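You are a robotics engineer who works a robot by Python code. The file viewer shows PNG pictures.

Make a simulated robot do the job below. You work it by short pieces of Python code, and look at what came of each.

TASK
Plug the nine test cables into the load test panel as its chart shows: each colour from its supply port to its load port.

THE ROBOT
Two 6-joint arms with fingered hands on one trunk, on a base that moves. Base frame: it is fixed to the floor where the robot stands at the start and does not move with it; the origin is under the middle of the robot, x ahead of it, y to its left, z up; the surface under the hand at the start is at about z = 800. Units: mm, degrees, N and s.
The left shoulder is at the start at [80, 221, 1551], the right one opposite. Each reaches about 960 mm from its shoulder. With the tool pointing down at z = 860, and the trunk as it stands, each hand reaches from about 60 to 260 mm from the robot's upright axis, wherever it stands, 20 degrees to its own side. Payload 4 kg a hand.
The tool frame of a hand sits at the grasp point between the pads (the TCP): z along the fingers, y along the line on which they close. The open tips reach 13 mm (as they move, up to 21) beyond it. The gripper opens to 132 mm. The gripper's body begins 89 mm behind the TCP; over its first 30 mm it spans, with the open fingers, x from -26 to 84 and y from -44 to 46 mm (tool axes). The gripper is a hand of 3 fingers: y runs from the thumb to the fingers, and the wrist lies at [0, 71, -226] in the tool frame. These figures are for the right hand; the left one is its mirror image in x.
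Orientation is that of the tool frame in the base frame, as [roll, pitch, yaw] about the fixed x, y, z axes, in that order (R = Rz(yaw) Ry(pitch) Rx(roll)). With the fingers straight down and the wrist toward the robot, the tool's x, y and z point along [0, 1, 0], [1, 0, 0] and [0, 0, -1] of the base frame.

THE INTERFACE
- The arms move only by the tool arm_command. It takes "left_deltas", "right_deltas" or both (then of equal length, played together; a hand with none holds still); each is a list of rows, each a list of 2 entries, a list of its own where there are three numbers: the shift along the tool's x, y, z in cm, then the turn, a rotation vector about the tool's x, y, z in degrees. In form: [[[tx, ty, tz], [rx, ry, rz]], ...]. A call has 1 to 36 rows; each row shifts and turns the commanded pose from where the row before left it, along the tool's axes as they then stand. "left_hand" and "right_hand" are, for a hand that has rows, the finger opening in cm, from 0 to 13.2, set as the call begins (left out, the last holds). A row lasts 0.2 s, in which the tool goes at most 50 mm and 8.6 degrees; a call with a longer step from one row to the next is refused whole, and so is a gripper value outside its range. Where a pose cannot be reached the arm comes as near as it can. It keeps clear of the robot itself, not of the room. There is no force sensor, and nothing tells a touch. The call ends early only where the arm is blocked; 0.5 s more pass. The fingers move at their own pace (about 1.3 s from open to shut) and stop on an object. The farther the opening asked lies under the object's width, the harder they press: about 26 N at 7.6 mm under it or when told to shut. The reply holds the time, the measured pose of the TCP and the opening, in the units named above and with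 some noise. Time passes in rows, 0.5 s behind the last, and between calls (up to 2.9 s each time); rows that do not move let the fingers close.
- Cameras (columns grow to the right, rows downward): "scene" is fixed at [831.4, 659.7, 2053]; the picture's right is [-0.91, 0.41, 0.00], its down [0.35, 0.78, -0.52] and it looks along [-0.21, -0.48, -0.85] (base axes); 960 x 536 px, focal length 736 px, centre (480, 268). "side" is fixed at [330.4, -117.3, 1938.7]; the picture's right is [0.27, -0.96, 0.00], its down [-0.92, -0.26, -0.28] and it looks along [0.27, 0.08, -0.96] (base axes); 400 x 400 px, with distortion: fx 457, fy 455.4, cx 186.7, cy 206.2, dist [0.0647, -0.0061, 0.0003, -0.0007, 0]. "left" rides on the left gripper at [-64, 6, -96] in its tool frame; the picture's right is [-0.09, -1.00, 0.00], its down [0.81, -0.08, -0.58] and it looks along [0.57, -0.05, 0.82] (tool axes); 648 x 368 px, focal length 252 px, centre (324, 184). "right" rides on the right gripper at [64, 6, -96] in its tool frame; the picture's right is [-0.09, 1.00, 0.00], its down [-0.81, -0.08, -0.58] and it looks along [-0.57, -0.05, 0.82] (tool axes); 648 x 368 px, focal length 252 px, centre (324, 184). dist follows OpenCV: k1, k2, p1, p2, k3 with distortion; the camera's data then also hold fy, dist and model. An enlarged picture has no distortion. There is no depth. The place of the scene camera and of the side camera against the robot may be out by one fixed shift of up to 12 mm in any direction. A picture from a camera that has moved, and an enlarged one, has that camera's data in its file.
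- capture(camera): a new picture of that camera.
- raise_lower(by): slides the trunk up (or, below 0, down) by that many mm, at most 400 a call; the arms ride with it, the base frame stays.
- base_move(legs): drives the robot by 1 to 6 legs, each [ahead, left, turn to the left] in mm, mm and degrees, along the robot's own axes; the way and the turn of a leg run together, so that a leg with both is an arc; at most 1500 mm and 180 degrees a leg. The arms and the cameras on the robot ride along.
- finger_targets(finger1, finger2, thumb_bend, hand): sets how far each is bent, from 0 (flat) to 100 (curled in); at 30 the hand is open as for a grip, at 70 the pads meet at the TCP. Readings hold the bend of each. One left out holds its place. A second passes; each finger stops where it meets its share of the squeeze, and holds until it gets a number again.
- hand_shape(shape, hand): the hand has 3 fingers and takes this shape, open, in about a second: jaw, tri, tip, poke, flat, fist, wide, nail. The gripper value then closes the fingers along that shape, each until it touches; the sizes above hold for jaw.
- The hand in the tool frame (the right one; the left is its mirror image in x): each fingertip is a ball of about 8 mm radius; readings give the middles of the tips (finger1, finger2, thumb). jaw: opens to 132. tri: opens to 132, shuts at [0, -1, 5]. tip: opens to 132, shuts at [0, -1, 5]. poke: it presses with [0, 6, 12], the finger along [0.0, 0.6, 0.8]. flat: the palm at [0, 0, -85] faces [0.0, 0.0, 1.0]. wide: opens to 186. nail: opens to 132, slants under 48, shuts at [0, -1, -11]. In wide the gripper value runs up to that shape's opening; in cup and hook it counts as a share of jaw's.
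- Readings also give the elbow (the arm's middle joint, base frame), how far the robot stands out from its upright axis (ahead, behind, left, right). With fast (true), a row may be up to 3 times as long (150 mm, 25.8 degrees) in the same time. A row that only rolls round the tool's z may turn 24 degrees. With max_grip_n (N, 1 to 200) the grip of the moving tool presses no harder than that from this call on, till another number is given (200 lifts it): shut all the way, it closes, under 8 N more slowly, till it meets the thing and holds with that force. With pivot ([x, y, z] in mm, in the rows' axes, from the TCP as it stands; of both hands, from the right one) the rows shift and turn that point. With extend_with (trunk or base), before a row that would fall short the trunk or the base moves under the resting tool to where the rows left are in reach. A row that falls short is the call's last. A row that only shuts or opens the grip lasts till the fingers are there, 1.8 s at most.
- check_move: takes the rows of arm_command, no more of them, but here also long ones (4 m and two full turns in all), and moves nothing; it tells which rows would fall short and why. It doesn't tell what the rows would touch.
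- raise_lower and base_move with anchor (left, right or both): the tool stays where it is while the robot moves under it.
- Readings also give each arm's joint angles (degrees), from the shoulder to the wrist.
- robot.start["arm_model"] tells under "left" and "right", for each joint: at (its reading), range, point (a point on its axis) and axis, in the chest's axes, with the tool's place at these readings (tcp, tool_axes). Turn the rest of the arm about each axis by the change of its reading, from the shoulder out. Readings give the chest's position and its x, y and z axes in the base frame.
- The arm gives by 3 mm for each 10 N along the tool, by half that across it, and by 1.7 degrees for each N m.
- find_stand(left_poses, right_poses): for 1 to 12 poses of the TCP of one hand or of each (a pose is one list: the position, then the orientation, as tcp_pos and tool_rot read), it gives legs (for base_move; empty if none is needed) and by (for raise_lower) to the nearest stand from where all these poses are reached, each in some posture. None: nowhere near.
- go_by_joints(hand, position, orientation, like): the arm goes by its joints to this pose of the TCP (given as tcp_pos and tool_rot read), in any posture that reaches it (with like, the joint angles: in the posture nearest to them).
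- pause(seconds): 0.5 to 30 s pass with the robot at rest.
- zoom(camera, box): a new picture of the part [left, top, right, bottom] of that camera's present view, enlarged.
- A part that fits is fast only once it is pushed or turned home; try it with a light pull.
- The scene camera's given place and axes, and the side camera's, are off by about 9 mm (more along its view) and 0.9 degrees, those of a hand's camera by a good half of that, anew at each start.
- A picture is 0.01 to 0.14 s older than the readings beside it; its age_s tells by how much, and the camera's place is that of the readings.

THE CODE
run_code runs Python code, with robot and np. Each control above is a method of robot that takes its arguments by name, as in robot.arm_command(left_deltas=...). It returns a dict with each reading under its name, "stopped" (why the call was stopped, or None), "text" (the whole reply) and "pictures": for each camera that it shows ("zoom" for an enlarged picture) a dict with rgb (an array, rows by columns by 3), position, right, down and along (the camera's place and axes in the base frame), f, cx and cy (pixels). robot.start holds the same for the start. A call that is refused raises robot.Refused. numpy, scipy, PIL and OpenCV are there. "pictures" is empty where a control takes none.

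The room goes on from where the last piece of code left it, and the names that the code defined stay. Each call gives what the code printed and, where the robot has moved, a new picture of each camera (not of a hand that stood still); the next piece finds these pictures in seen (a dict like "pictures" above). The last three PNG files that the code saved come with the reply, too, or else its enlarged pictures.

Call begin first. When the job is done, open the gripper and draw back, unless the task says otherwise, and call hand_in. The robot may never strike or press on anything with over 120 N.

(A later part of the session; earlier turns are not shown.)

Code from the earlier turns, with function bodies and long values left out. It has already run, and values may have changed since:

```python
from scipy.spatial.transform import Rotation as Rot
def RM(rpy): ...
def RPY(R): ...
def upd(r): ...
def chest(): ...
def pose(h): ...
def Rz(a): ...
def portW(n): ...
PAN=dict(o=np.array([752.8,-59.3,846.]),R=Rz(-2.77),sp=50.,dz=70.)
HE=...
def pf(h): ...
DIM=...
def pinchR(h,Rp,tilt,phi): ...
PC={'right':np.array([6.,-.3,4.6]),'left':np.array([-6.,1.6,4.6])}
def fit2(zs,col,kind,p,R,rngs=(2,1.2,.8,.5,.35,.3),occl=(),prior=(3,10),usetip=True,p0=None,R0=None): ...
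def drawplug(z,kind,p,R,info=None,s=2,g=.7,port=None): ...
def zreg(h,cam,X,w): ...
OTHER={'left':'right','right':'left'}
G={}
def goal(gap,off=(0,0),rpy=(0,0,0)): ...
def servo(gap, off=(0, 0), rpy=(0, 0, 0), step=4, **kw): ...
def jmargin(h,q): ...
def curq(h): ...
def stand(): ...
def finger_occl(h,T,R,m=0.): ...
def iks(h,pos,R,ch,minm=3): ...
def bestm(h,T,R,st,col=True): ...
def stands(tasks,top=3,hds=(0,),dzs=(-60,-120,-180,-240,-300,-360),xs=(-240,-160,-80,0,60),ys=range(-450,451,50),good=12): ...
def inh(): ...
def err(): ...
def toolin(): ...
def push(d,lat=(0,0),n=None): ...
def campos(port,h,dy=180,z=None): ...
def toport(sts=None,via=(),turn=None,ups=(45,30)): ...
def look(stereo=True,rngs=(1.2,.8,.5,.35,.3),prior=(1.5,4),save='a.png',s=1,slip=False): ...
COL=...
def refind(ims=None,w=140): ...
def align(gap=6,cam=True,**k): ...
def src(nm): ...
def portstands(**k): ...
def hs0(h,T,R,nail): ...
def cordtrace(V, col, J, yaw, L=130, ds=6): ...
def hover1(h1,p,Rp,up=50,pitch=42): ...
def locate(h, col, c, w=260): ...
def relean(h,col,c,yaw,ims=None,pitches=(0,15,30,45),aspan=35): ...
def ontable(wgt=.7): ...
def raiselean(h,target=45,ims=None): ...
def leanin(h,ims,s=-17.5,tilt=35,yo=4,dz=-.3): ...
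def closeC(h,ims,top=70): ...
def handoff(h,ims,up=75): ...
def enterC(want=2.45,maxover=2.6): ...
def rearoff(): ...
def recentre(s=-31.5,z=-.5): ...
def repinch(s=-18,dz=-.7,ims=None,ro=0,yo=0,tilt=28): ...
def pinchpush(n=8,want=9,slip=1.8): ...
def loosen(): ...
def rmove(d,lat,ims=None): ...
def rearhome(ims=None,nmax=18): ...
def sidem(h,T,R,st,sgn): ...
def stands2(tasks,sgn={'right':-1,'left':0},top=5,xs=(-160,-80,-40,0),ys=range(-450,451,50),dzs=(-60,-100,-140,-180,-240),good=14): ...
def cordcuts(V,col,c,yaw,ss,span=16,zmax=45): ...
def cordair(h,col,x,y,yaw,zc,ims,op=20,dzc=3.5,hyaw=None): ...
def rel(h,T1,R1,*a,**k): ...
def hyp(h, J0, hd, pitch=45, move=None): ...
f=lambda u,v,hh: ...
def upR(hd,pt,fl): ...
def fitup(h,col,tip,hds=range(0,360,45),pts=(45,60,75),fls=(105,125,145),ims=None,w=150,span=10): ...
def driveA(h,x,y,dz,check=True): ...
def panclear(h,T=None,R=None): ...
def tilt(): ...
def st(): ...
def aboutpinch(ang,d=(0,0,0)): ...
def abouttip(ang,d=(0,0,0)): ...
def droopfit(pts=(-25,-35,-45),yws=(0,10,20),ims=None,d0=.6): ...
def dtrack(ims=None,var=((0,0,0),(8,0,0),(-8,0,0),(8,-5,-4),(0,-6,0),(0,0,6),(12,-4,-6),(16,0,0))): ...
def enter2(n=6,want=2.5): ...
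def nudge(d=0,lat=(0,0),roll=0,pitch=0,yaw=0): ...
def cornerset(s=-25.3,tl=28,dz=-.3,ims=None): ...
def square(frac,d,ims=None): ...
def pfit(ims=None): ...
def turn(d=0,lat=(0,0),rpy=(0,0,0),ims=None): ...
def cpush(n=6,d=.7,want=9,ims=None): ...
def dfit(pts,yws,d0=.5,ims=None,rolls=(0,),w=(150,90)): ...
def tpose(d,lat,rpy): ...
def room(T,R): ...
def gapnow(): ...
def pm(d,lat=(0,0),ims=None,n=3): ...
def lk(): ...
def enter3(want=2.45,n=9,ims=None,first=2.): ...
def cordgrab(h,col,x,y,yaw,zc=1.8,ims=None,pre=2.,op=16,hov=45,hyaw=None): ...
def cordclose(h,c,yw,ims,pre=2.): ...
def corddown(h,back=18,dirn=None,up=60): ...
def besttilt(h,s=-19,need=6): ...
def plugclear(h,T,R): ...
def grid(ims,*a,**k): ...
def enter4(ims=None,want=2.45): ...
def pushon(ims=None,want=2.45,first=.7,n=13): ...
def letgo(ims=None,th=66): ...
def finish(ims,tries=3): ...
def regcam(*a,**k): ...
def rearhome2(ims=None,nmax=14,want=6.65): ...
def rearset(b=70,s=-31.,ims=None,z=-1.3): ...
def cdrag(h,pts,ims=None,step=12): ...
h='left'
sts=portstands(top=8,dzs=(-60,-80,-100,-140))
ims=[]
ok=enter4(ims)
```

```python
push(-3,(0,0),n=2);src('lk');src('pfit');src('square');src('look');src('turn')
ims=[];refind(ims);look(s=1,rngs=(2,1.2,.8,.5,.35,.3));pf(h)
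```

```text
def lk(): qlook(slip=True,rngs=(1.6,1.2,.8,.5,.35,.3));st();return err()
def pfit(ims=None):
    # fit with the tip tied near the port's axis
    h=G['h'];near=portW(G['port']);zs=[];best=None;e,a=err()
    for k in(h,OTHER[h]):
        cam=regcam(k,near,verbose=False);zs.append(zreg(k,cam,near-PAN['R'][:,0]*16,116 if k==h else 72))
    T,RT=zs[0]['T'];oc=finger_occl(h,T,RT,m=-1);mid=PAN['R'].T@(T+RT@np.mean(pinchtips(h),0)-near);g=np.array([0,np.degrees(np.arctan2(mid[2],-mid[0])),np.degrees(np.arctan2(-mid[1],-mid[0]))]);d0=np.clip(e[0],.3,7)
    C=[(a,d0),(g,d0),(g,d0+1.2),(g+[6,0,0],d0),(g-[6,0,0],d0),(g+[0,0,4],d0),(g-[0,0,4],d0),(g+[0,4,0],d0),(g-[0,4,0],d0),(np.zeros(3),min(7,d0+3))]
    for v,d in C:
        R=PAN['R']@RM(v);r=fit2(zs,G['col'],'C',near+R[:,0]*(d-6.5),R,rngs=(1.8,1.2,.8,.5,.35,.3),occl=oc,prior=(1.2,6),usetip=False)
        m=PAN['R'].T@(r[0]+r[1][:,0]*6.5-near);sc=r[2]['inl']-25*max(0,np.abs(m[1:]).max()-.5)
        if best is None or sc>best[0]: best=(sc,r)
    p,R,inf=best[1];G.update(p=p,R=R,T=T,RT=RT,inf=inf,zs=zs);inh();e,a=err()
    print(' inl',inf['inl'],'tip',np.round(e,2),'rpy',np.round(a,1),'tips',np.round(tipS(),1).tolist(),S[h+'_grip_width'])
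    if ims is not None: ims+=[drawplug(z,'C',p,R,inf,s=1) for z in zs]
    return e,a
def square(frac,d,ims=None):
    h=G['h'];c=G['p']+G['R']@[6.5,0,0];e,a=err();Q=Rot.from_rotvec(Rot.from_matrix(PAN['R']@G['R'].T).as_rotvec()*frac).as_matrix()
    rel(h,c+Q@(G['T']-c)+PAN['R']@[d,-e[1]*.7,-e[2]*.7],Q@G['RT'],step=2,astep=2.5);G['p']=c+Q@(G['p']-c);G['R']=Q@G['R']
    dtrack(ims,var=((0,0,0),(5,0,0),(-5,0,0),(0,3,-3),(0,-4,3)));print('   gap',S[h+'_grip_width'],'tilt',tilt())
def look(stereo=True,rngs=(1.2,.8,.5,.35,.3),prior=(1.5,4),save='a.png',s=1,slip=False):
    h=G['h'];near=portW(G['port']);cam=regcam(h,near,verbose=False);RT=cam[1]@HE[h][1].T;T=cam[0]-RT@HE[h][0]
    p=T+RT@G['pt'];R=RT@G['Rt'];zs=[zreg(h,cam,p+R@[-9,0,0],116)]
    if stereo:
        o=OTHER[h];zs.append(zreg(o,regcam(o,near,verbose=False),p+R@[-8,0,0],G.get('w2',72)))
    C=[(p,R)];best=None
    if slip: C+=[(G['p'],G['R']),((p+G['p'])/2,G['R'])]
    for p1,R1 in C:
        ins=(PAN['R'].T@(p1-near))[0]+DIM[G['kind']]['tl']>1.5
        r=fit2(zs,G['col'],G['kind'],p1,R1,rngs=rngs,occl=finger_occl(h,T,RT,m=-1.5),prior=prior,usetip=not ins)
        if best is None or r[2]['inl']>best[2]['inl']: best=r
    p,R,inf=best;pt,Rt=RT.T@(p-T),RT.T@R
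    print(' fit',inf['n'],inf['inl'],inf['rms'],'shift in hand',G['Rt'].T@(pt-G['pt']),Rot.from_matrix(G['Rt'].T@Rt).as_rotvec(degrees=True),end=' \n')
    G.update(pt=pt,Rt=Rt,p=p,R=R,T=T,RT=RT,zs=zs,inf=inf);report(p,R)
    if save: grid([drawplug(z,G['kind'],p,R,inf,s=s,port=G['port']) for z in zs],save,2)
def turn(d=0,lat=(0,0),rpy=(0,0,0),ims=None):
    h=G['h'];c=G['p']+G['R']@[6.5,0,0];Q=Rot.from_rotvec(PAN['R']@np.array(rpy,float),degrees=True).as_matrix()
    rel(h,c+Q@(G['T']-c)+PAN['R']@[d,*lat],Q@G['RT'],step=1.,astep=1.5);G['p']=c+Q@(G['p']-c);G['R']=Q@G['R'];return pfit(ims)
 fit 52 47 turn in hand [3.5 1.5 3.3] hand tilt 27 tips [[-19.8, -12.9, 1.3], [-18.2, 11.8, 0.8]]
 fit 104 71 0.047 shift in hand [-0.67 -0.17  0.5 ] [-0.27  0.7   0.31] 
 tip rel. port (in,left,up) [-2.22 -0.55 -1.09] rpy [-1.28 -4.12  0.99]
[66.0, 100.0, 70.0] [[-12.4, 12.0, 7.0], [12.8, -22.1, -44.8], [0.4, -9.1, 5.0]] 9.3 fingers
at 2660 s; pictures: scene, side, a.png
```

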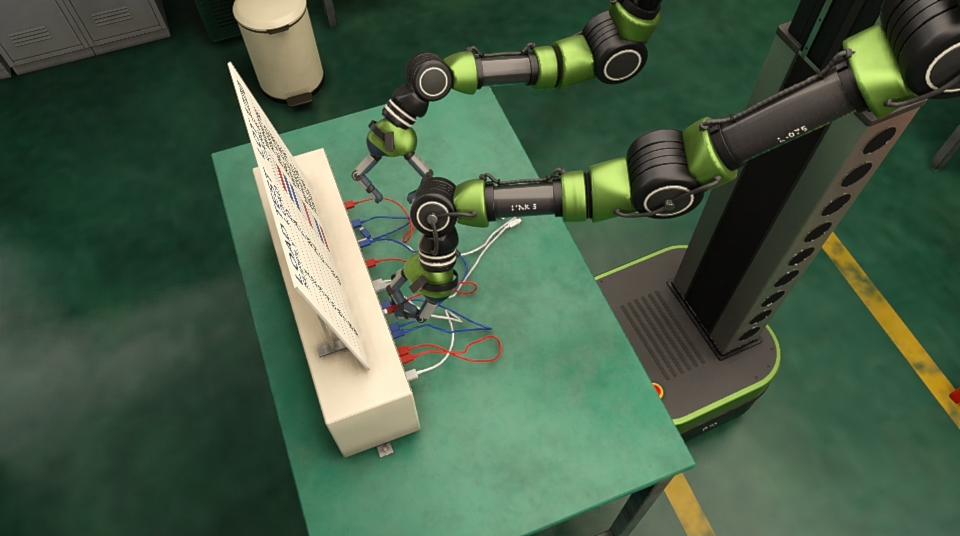

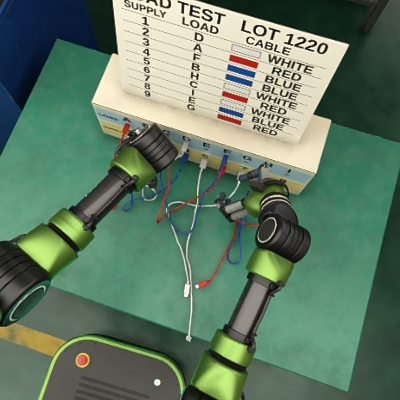

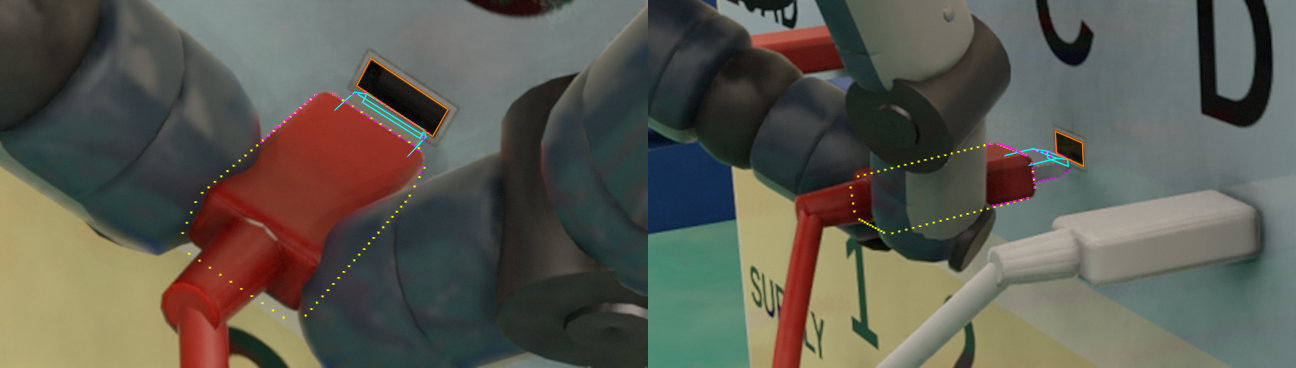

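```python
def mfit(ims=None,n=14,amp=(6,5,4),seed=0):
    h=G['h'];near=portW(G['port']);cam=regcam(h,near,verbose=False);RT=cam[1]@HE[h][1].T;T=cam[0]-RT@HE[h][0]
    p=T+RT@G['pt'];R=RT@G['Rt'];o=OTHER[h];zs=[zreg(h,cam,p+R@[-9,0,0],116),zreg(o,regcam(o,near,verbose=False),p+R@[-8,0,0],72)]
    oc=finger_occl(h,T,RT,m=-1.5);rs=np.random.default_rng(seed);res=[];c=p+R@[-10,0,0]
    for k in range(n):
        R1=R@RM(rs.uniform(-1,1,3)*amp*(k>0));p1=c+R1@[10,0,0]+rs.uniform(-.7,.7,3)*(k>0)
        res.append(fit2(zs,G['col'],'C',p1,R1,rngs=(1.8,1.2,.8,.5,.35,.3),occl=oc,prior=(1.5,6),usetip=(PAN['R'].T@(p1-near))[0]+6.5<1.5))
    res.sort(key=lambda r:-r[2]['inl'])
    for r in res[:4][::-1]:
        G.update(p=r[0],R=r[1]);e,a=err();print('  ',r[2]['n'],r[2]['inl'],np.round(e,2),np.round(a,1))
    p,R,inf=res[0];G.update(p=p,R=R,T=T,RT=RT,inf=inf,zs=zs);inh();st()
    if ims is not None: ims+=[drawplug(z,'C',p,R,inf,s=1,port=G['port']) for z in zs]
    return err()
ims=[];mfit(ims);servo(2.5,step=2);mfit(ims,n=8);grid(ims,'a.png')
```

```text
100 72 [-2.24 -0.61 -1.05] [-1.4 -4.3  0.7]
   100 73 [-2.24 -0.62 -1.05] [-1.5 -4.2  0.7]
   100 73 [-2.24 -0.69 -1.04] [-1.6 -4.3  0.4]
   101 74 [-2.23 -0.61 -1.08] [-1.6 -4.1  0.7]
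 tip [-2.23 -0.61 -1.08] rpy [-1.6 -4.1  0.7] tilt 28.3 pinch [-18.3  -0.3   0.3] 9.3 clear (np.float64(18.4), 0)
   100 72 [-3.    0.11 -0.28] [-0.1 -0.8  0.1]
   92 73 [-3.18  0.36 -0.86] [1.5 3.6 1.9]
   100 73 [-3.    0.13 -0.28] [-0.  -0.8  0.1]
   102 73 [-3.15  0.29 -0.67] [1.1 2.3 1.4]
 tip [-3.15  0.29 -0.67] rpy [1.1 2.3 1.4] tilt 30.6 pinch [-18.2  -0.   -0.4] 9.3 clear (np.float64(16.2), 5)
at 2661 s; pictures: scene, left, side, a.png
```

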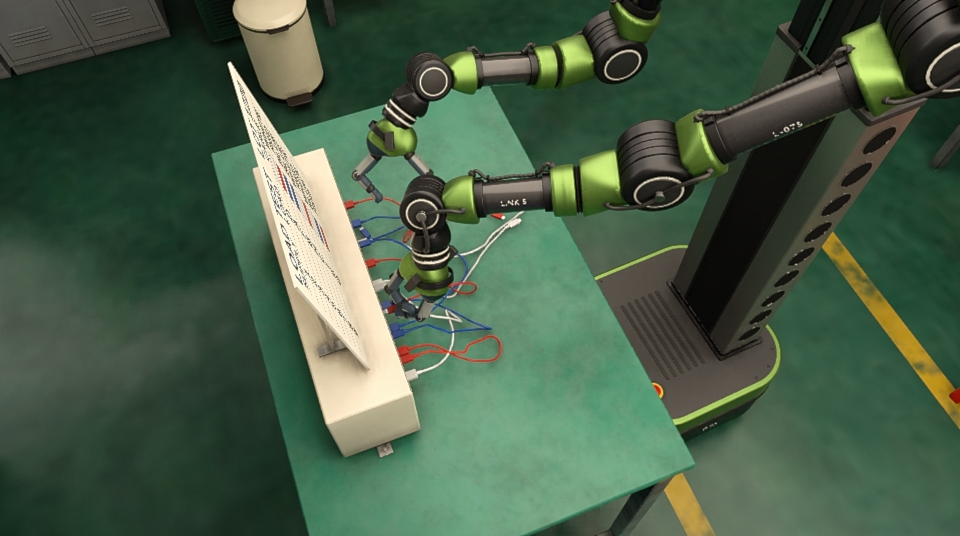

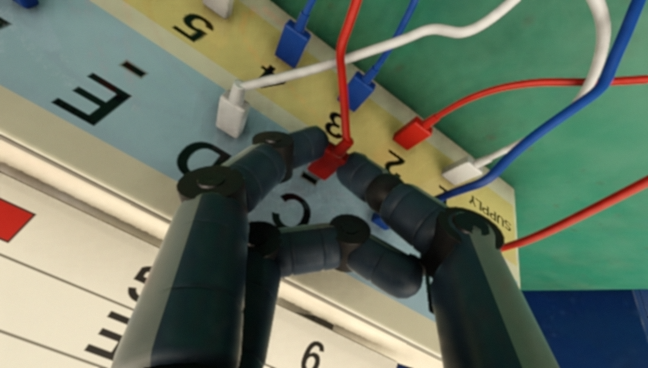

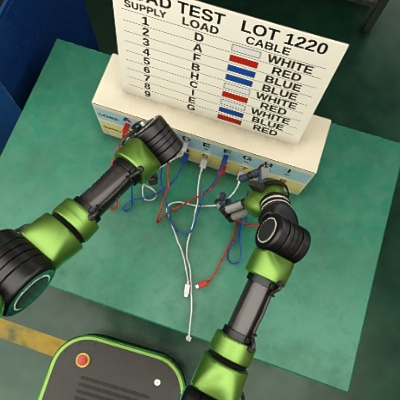

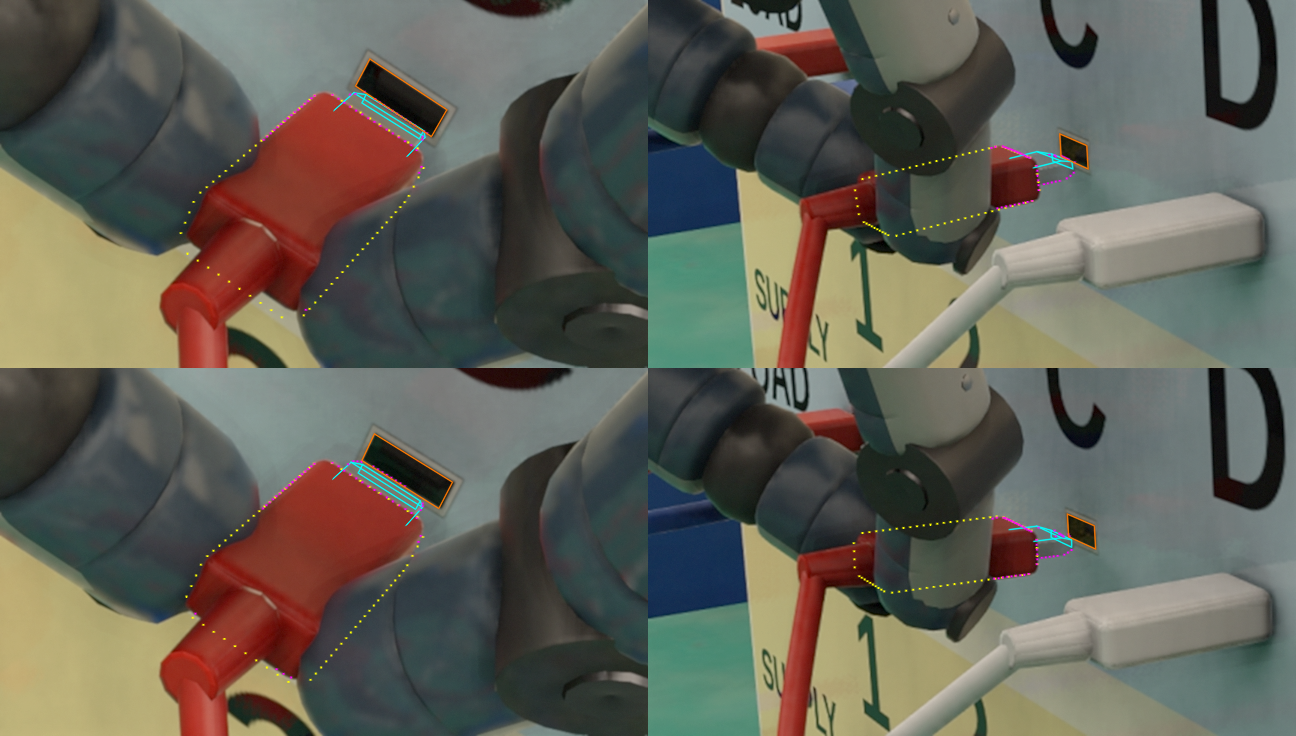

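```python
ims=[]
push(1.3,(-.2,.45),n=2);e,a=mfit(n=8)
push(1.0,(-e[1]*.8,-e[2]*.8),n=2);e,a=mfit(ims,n=8);grid(ims,'a.png')
```

```text
104 76 [-1.27  0.02  0.48] [1.4 0.5 1.2]
   104 76 [-1.27  0.02  0.48] [1.5 0.5 1.2]
   104 78 [-1.26 -0.02  0.47] [1.2 0.4 1. ]
   103 80 [-1.26 -0.    0.48] [1.3 0.5 1.1]
 tip [-1.26 -0.    0.48] rpy [1.3 0.5 1.1] tilt 28.9 pinch [-18.2  -0.2   0.1] 9.3 clear (np.float64(14.9), 5)
   108 77 [-1.07 -0.1   0.25] [0.6 1.2 0.5]
   108 77 [-1.07 -0.1   0.26] [0.6 1.2 0.5]
   107 78 [-1.09 -0.04  0.26] [0.9 1.3 0.8]
   106 78 [-1.1  -0.05  0.28] [1.  1.2 0.8]
 tip [-1.1  -0.05  0.28] rpy [1.  1.2 0.8] tilt 29.6 pinch [-18.2  -0.1  -0.1] 9.3 clear (np.float64(14.7), 5)
at 2662 s; pictures: scene, side, a.png
```

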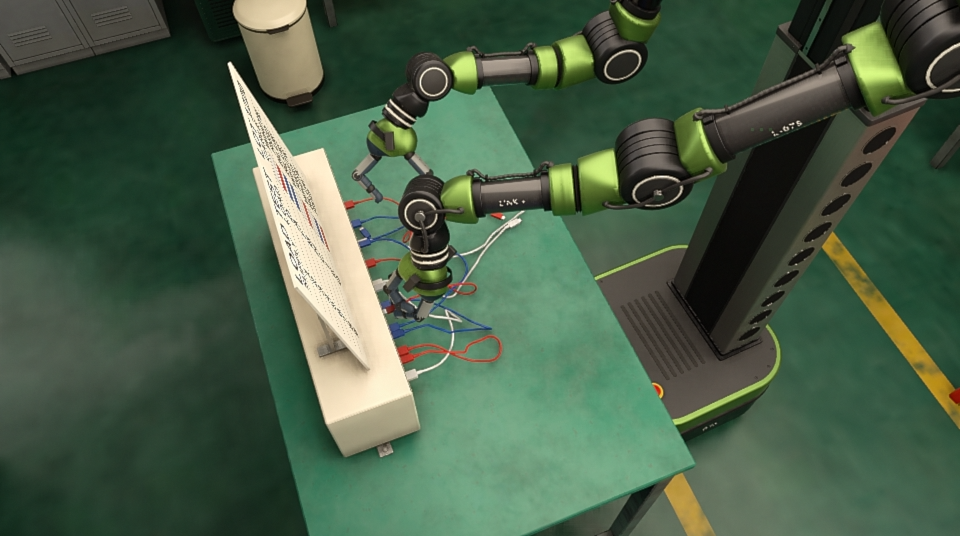

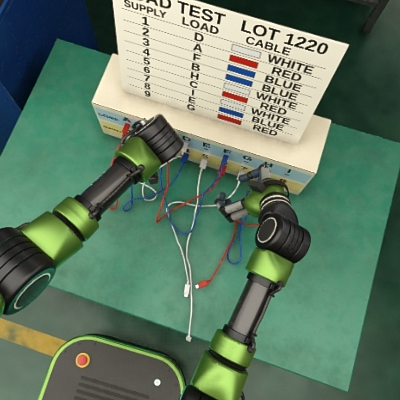

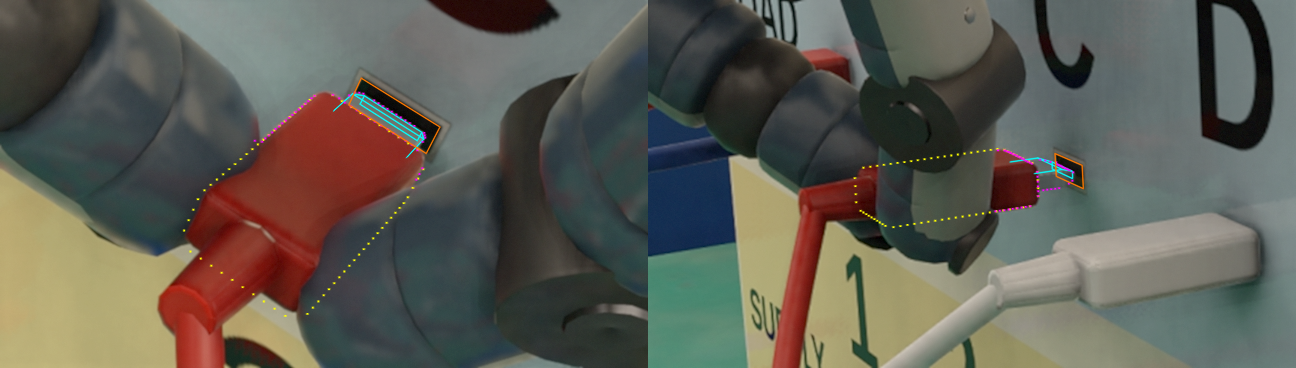

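```python
ims=[]
push(.9,(0,-.2),n=2);e,a=mfit(n=6)
if np.abs(e[1:]).max()<.45 and np.abs(a).max()<4:
    G['t0']=toolin();G['cum']=0;G['lat']=np.zeros(2);G['over']=0
    ok=pushon(ims,2.45,1.6);print(ok)
grid(ims,'a.png')
```

```text
90 79 [-0.33  0.06 -0.  ] [1.2 0.6 1.7]
   90 79 [-0.33  0.09 -0.01] [1.3 0.6 1.8]
   89 79 [-0.33  0.08 -0.01] [1.3 0.6 1.7]
   90 80 [-0.34  0.09  0.  ] [1.4 0.6 1.8]
 tip [-0.34  0.09  0.  ] rpy [1.4 0.6 1.8] tilt 28.9 pinch [-17.9   0.1  -0.8] 9.2 clear (np.float64(13.6), 5)
 cum 1.6 over 0.5 tip [ 0.55  0.3  -0.03] rpy [0.8 0.5 2.4] pinch [-17.7   0.   -0.7] 9.2 inl 64
 cum 2.6 over 0.2 tip [ 0.79  0.65 -0.2 ] rpy [ 1.6  2.4 -0.6] pinch [-18.6   1.8  -0.9] 9.2 inl 49
 cum 3.6 over 0.9 tip [ 0.91  0.5  -0.08] rpy [3.1 1.  0.3] pinch [-17.5  -0.2  -0.8] 9.3 inl 65
Traceback (most recent call last):
  File "code414", line 5, in <module>
    ok=pushon(ims,2.45,1.6);print(ok)
  File "code384", line 24, in pushon
    if e[0]>want or t[0]>-13 or np.abs(a[1:]).max()>6 or G['over']>5 or S[h+'_grip_width']<7.6 or abs(t[2])>2.4 or G['inf']['inl']<28 or panclear(h)[0]<1.5: break
                                                                                                                                         ~~~~~~~~^^^
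  File "code303", line 3, in panclear
    X,r,q=hspheres(h,T,R,False);Xp=(X-PAN['o'])@PAN['R'];d=np.minimum(boxd(Xp,[0,-256,-45],[140,286,126]),boxd(Xp,[45,-225,126],[160,255,520]))-r;return round(d.min(),1),int(d.argmin())
    ^^^^^
TypeError: cannot unpack non-iterable NoneType object
at 2666 s; pictures: scene, left, side, 10819_zoom.png, 10820_zoom.png, 10821_zoom.png
```

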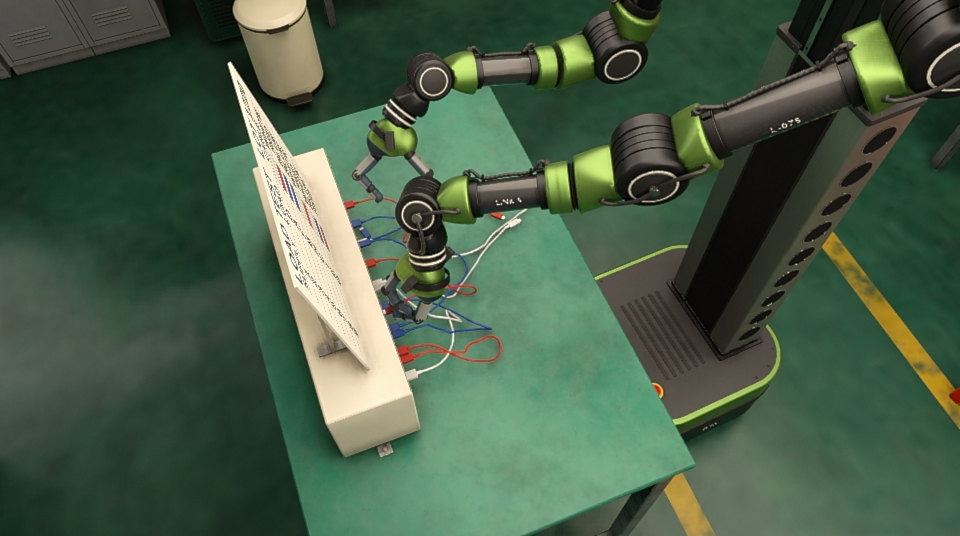

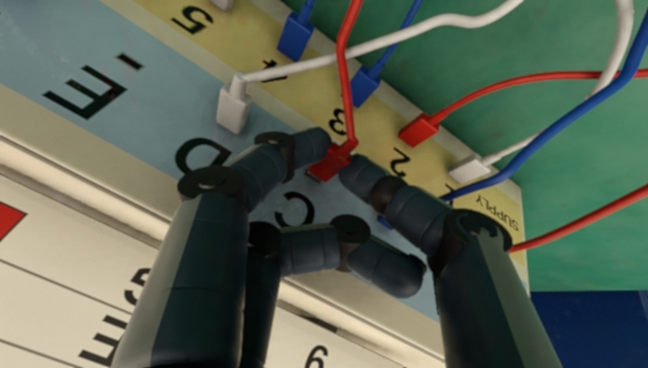

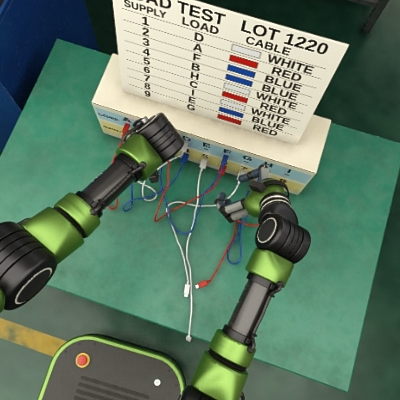

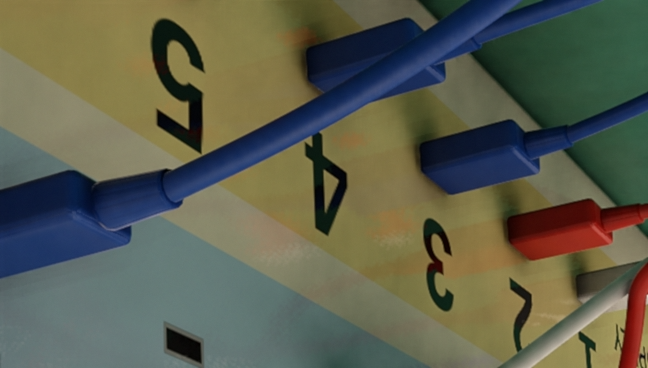

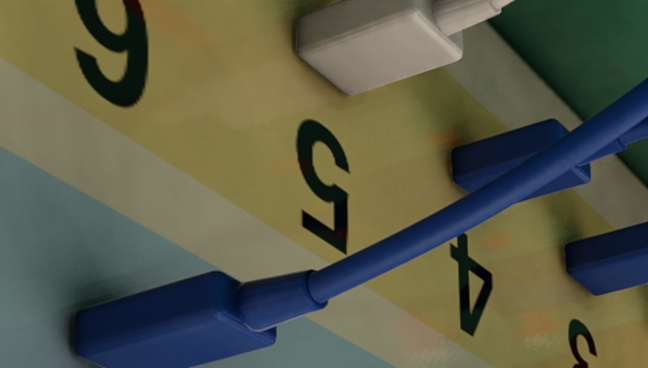

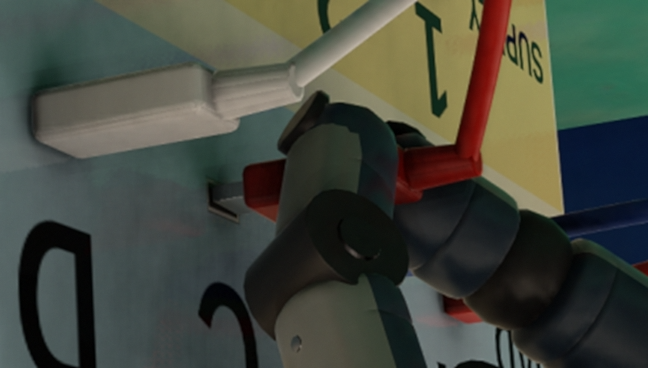

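```python
q=curq(h);print(np.round(q,1),jmargin(h,q),stand());print([j['range'] for j in robot.start['arm_model']['left']['joints']] if 'joints' in robot.start['arm_model']['left'] else robot.start['arm_model']['left'].keys())
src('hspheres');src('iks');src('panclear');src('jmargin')
T,R=pose(h)
for d in(0,3,8,-20): print(d,[np.round(v) for v in iks(h,T+PAN['R'][:,0]*d,R,chest(),0)])
for b in(25,):
    R1=pinchR(h,PAN['R'],25,34);c=portW('C')+PAN['R']@[-31,0,0];print([np.round(v) for v in iks(h,c-R1@PC[h],R1,chest(),0)])
```

```text
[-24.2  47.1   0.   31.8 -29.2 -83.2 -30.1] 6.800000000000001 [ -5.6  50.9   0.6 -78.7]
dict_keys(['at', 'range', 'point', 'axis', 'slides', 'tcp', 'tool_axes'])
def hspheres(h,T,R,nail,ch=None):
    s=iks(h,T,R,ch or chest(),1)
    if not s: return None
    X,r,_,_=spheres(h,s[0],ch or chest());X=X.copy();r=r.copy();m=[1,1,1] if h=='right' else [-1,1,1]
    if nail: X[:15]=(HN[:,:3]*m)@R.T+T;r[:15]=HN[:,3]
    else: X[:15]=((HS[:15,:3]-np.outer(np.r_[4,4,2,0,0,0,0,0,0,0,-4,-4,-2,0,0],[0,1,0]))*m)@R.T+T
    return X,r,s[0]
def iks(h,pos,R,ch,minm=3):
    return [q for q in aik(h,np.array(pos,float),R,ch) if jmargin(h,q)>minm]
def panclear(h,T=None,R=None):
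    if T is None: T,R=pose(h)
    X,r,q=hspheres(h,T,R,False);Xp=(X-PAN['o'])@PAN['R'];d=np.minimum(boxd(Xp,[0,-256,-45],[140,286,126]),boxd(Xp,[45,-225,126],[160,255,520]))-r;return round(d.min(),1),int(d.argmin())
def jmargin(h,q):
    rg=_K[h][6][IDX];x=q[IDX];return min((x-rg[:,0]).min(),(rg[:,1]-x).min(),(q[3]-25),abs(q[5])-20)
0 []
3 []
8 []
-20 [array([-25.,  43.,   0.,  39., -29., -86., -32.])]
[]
at 2666 s; pictures: none, as the robot has not moved
```

```python
push(-4,(0,0),n=3);push(-12,(0,2),n=3);refind([])
T,R=goal(-3);R1=pinchR(h,PAN['R'],25,34);T1=portW('C')+PAN['R']@[-26,0,0]-R1@PC[h];Tc,Rc=campos('C',h)[1:3]
out=[]
for x in(0,30,60):
    for y in(-50,-25,0,25,50):
        for dz in(-80,-110,-140):
            s=(x,y,0,dz);out.append((round(min(bestm(h,T,R,s),bestm(h,T1,R1,s))),round(bestm('right',Tc,Rc,s)),s))
print(sorted(out,reverse=True)[:12]);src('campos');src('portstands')
```

```text
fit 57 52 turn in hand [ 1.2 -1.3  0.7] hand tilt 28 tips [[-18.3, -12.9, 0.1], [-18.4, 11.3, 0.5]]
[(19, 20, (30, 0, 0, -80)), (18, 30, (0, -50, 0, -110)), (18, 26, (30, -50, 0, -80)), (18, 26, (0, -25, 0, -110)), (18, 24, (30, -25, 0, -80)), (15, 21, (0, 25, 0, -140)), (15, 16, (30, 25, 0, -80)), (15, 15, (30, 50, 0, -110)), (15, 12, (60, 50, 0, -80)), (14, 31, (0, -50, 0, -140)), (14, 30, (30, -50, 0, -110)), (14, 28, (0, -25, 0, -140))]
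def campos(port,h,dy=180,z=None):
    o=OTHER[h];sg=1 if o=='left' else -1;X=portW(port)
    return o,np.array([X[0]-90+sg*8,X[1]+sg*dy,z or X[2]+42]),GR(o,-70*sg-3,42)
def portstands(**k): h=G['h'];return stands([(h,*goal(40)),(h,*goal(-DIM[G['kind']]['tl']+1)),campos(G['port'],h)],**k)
at 2668 s; pictures: scene, left, side, 10825_zoom.png
```

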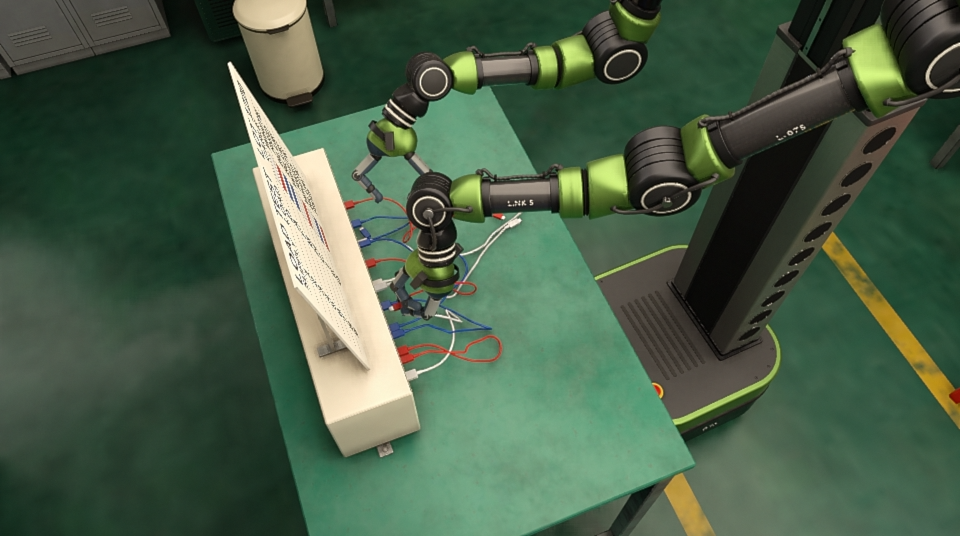

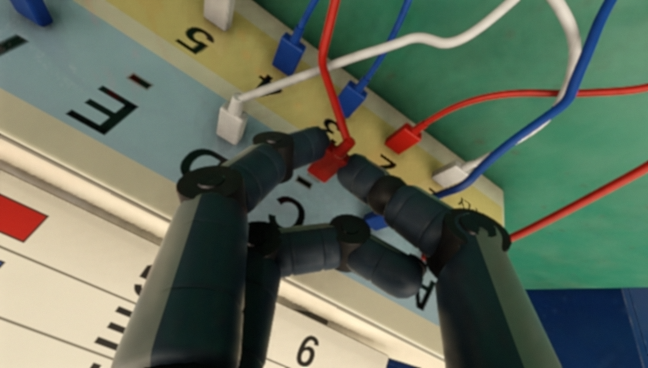

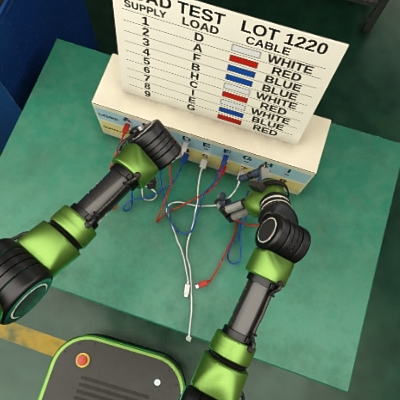

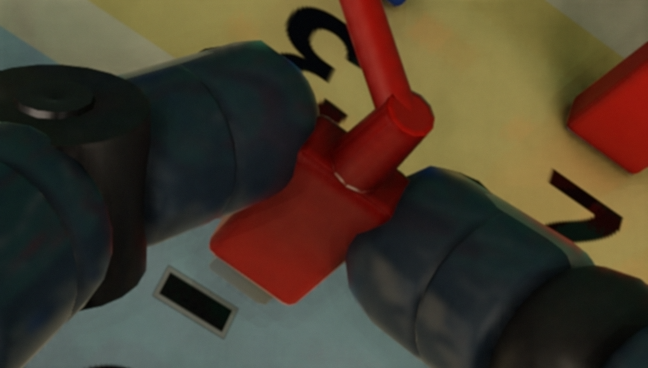

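```python
push(-10,(0,2),n=2);s=stand();d=Rz(-s[2])@[30-s[0],-10-s[1],0]
r=upd(robot.base_move(legs=[[float(d[0]),float(d[1]),0]],anchor='both'));print(r['stopped'],stand())
_ps0=portstands
def portstands(**k):
    h=G['h'];R1=pinchR(h,PAN['R'],25,34);T1=portW(G['port'])+PAN['R']@[-26,0,0]-R1@PC[h]
    return stands([(h,*goal(40)),(h,*goal(-DIM[G['kind']]['tl']+1)),(h,T1,R1),campos(G['port'],h)],**k)
G['T'],G['RT']=pose(h);refind([]);align(gap=4);e,a=mfit(n=8);print(jmargin(h,curq(h)))
```

```text
None [ 33.2 -12.5   0.3 -79.1]
 fit 59 59 turn in hand [-0.2  0.1 -0.1] hand tilt 28 tips [[-19.6, -13.2, 0.8], [-19.7, 11.1, 1.3]]
 fit 108 71 0.061 shift in hand [-1.78 -0.1   1.4 ] [ 0.23  1.24 -3.08] 
 tip rel. port (in,left,up) [-23.92  -0.12   5.15] rpy [ 4.21  1.08 -2.13]
 fit 99 72 0.05 shift in hand [ 0.13  0.04 -0.19] [-0.59 -0.09 -0.07] 
 tip rel. port (in,left,up) [-9.56 -0.18 -0.21] rpy [-0.44 -0.2   0.07]
 fit 90 68 0.054 shift in hand [-0.25 -0.62  0.08] [-2.64 -2.75 -2.7 ] 
 tip rel. port (in,left,up) [-3.58 -1.45  0.2 ] rpy [-2.8  -2.42 -2.65]
   91 59 [-3.54 -1.45  0.19] [-3.1 -2.6 -3. ]
   86 60 [-3.46 -0.69  0.14] [-2.1 -2.6 -1.3]
   88 60 [-3.51 -1.38  0.18] [-3.  -2.6 -2.9]
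   90 65 [-3.62 -1.2   0.25] [-2.3 -2.6 -1.8]
 tip [-3.62 -1.2   0.25] rpy [-2.3 -2.6 -1.8] tilt 27.0 pinch [-17.5  -2.1   0.2] 9.4 clear (np.float64(16.9), 5)
22.799999999999997
at 2676 s; pictures: scene, left, side, a.png
```

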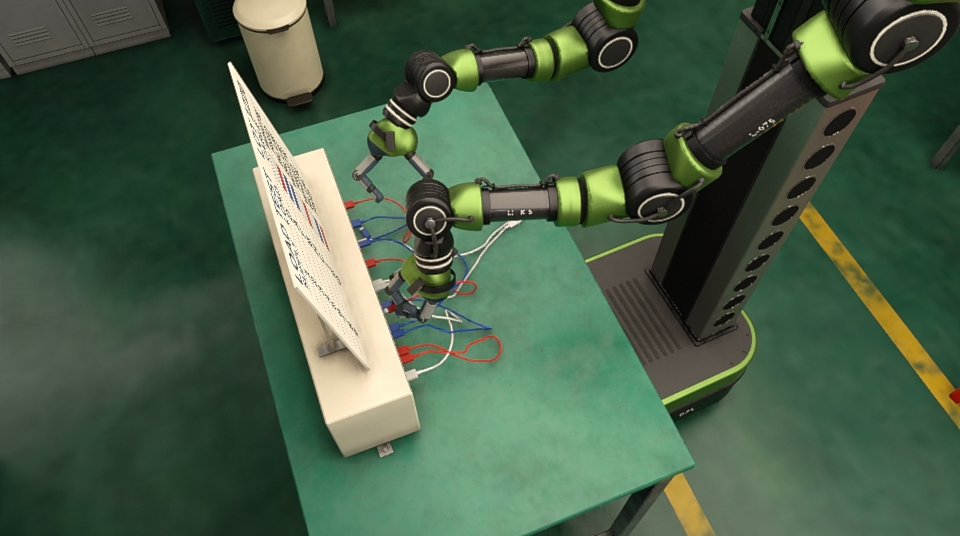

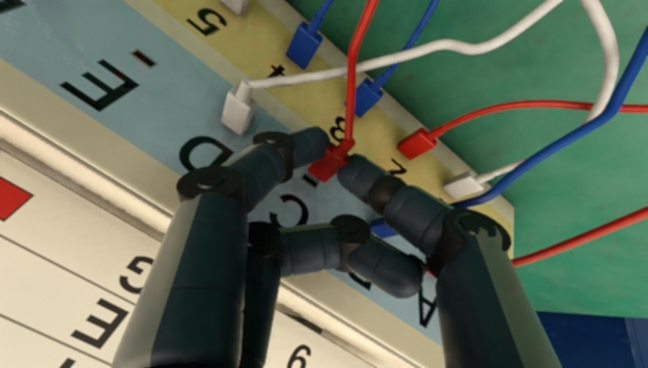

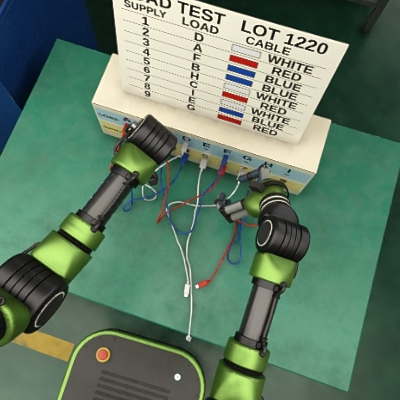

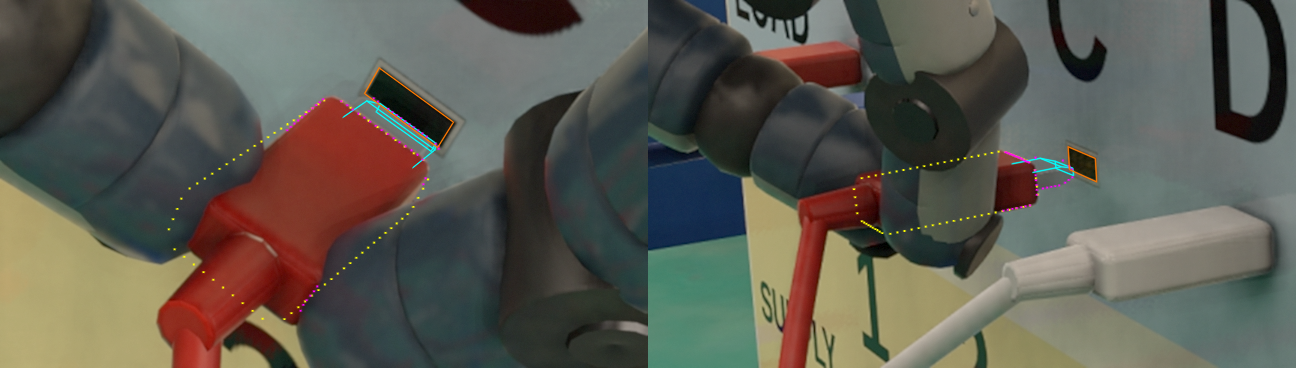

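```python
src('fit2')
zs=G['zs'];T,RT=G['T'],G['RT'];ims=[]
for m in(-.5,.5):
    oc=finger_occl(h,T,RT,m=m);res=[];rs=np.random.default_rng(1);c=G['p']+G['R']@[-5,0,0]
    for k in range(12):
        R1=PAN['R']@RM(np.array([0,0,2])+rs.uniform(-1,1,3)*(6,5,4));p1=c+R1@[5,0,0]+rs.uniform(-.7,.7,3)
        res.append(fit2(zs,'red','C',p1,R1,rngs=(1.8,1.2,.8,.5,.35,.3),occl=oc,prior=(1.5,6)))
    res.sort(key=lambda r:-r[2]['inl'])
    for r in res[:5]: print(m,r[2]['n'],r[2]['inl'],np.round(PAN['R'].T@(r[0]+r[1][:,0]*6.5-portW('C')),2),np.round(RPY(PAN['R'].T@r[1]),1))
    ims+=[drawplug(z,'C',*res[0],s=1,port='C') for z in zs]
grid(ims,'a.png')
```

```text
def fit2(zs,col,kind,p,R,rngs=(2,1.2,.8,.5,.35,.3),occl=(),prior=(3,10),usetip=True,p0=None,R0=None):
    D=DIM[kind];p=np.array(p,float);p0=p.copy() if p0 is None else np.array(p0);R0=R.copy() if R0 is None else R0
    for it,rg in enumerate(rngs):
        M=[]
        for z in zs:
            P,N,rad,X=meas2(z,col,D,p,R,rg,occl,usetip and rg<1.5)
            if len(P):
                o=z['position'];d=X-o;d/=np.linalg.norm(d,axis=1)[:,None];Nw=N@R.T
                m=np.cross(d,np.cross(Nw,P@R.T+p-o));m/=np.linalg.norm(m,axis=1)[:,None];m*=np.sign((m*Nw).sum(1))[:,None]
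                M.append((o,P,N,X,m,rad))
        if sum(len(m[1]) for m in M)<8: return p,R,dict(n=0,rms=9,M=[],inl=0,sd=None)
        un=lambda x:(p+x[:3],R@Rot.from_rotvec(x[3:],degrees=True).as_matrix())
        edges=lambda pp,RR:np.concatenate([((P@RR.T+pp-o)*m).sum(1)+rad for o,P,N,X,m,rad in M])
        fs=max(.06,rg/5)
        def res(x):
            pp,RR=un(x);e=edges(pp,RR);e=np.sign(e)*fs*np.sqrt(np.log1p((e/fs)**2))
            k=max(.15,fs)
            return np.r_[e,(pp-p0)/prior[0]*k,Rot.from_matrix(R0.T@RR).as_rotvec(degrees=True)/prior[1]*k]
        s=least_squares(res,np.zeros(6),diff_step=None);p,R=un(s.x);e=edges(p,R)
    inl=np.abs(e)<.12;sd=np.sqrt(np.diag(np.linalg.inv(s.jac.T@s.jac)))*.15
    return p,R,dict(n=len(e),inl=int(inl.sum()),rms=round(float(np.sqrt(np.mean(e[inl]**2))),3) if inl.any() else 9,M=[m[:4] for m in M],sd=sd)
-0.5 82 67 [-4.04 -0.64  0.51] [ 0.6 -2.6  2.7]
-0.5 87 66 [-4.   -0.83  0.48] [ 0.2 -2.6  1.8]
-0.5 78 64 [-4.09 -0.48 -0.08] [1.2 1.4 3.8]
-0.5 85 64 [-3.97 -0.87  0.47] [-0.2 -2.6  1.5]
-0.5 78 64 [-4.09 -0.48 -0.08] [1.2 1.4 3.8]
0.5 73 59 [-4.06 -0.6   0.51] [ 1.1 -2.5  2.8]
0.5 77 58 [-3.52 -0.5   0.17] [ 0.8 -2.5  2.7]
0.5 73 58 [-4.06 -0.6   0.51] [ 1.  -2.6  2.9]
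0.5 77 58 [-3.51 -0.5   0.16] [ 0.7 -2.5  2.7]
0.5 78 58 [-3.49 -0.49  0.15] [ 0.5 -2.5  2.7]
at 2676 s; pictures: a.png
```

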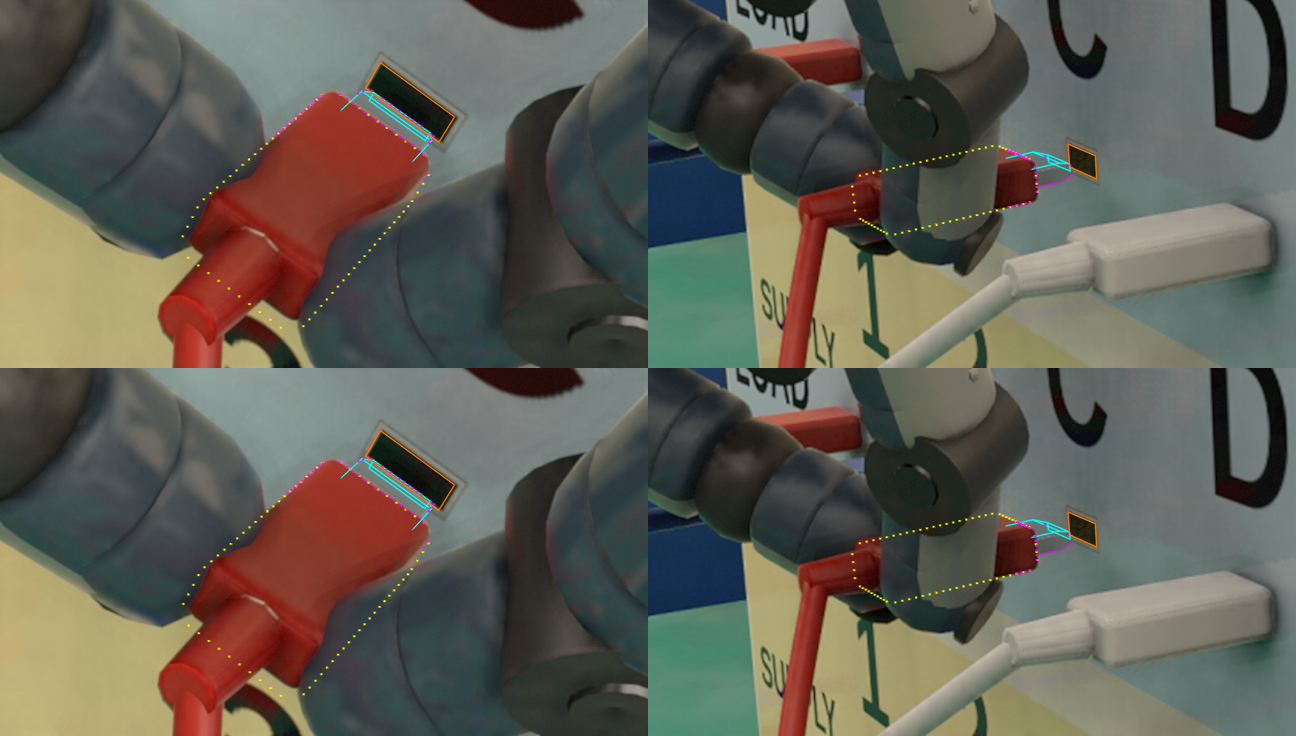

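```python
def mfit(ims=None,n=8,amp=(5,4,3),seed=0,m=-.4,quiet=False):
    h=G['h'];near=portW(G['port']);cam=regcam(h,near,verbose=False);RT=cam[1]@HE[h][1].T;T=cam[0]-RT@HE[h][0]
    p=T+RT@G['pt'];R=RT@G['Rt'];o=OTHER[h];zs=[zreg(h,cam,p+R@[-9,0,0],116),zreg(o,regcam(o,near,verbose=False),p+R@[-8,0,0],72)]
    oc=finger_occl(h,T,RT,m=m);rs=np.random.default_rng(seed);res=[];c=p+R@[-6,0,0]
    for k in range(n):
        R1=R@RM(rs.uniform(-1,1,3)*amp*(k>0));p1=c+R1@[6,0,0]+rs.uniform(-.6,.6,3)*(k>0)
        res.append(fit2(zs,G['col'],'C',p1,R1,rngs=(1.8,1.2,.8,.5,.35,.3),occl=oc,prior=(1.5,6),usetip=(PAN['R'].T@(p1-near))[0]+6.5<1.5))
    res.sort(key=lambda r:-r[2]['inl']);top=[r for r in res if r[2]['inl']>=res[0][2]['inl']-3]
    p=np.mean([r[0] for r in top],0);R=Rot.from_matrix(np.array([r[1] for r in top])).mean().as_matrix();inf=res[0][2]
    G.update(p=p,R=R,T=T,RT=RT,inf=inf,zs=zs);inh();print(' inl',inf['inl'],'/',inf['n'],'k',len(top),end='');st()
    if ims is not None: ims+=[drawplug(z,'C',p,R,inf,s=1,port=G['port']) for z in zs]
    return err()
G['p'],G['R']=res[1][0],res[1][1];inh();ims=[]
e,a=mfit();servo(2.2,step=1.5);e,a=mfit()
for k in range(3):
    push(min(1.,max(.3,-.5-e[0])),(-e[1]*.8,-e[2]*.8),n=2);e,a=mfit()
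    if e[0]>-.9 and np.abs(e[1:]).max()<.35: break
mfit(ims);grid(ims,'a.png')
```

```text
inl 61 / 89 k 8 tip [-3.85 -1.14  0.39] rpy [-1.1 -2.5 -0.1] tilt 26.9 pinch [-17.4  -1.4   0.1] 9.4 clear (np.float64(16.9), 5)
 inl 70 / 93 k 8 tip [-2.77 -0.25 -0.11] rpy [0.2 0.2 0.1] tilt 27.4 pinch [-17.4  -1.4  -0.1] 9.4 clear (np.float64(13.1), 5)
 inl 75 / 87 k 8 tip [-1.29  0.71  0.31] rpy [0.7 0.2 2.7] tilt 27.1 pinch [-17.5  -0.8  -0.2] 9.4 clear (np.float64(12.1), 5)
 inl 73 / 89 k 8 tip [-1.32  0.61  0.31] rpy [0.9 0.1 2.8] tilt 27.0 pinch [-17.5  -0.8  -0.2] 9.4 clear (np.float64(12.2), 5)
 inl 73 / 84 k 8 tip [-0.71  0.38  0.31] rpy [1.  0.5 3.3] tilt 27.2 pinch [-17.3  -0.8  -0.2] 9.4 clear (np.float64(11.4), 5)
 inl 73 / 85 k 5 tip [-0.74  0.38  0.32] rpy [1.1 0.4 3.4] tilt 27.1 pinch [-17.3  -0.7  -0.2] 9.4 clear (np.float64(11.4), 5)
at 2678 s; pictures: scene, left, side, a.png
```

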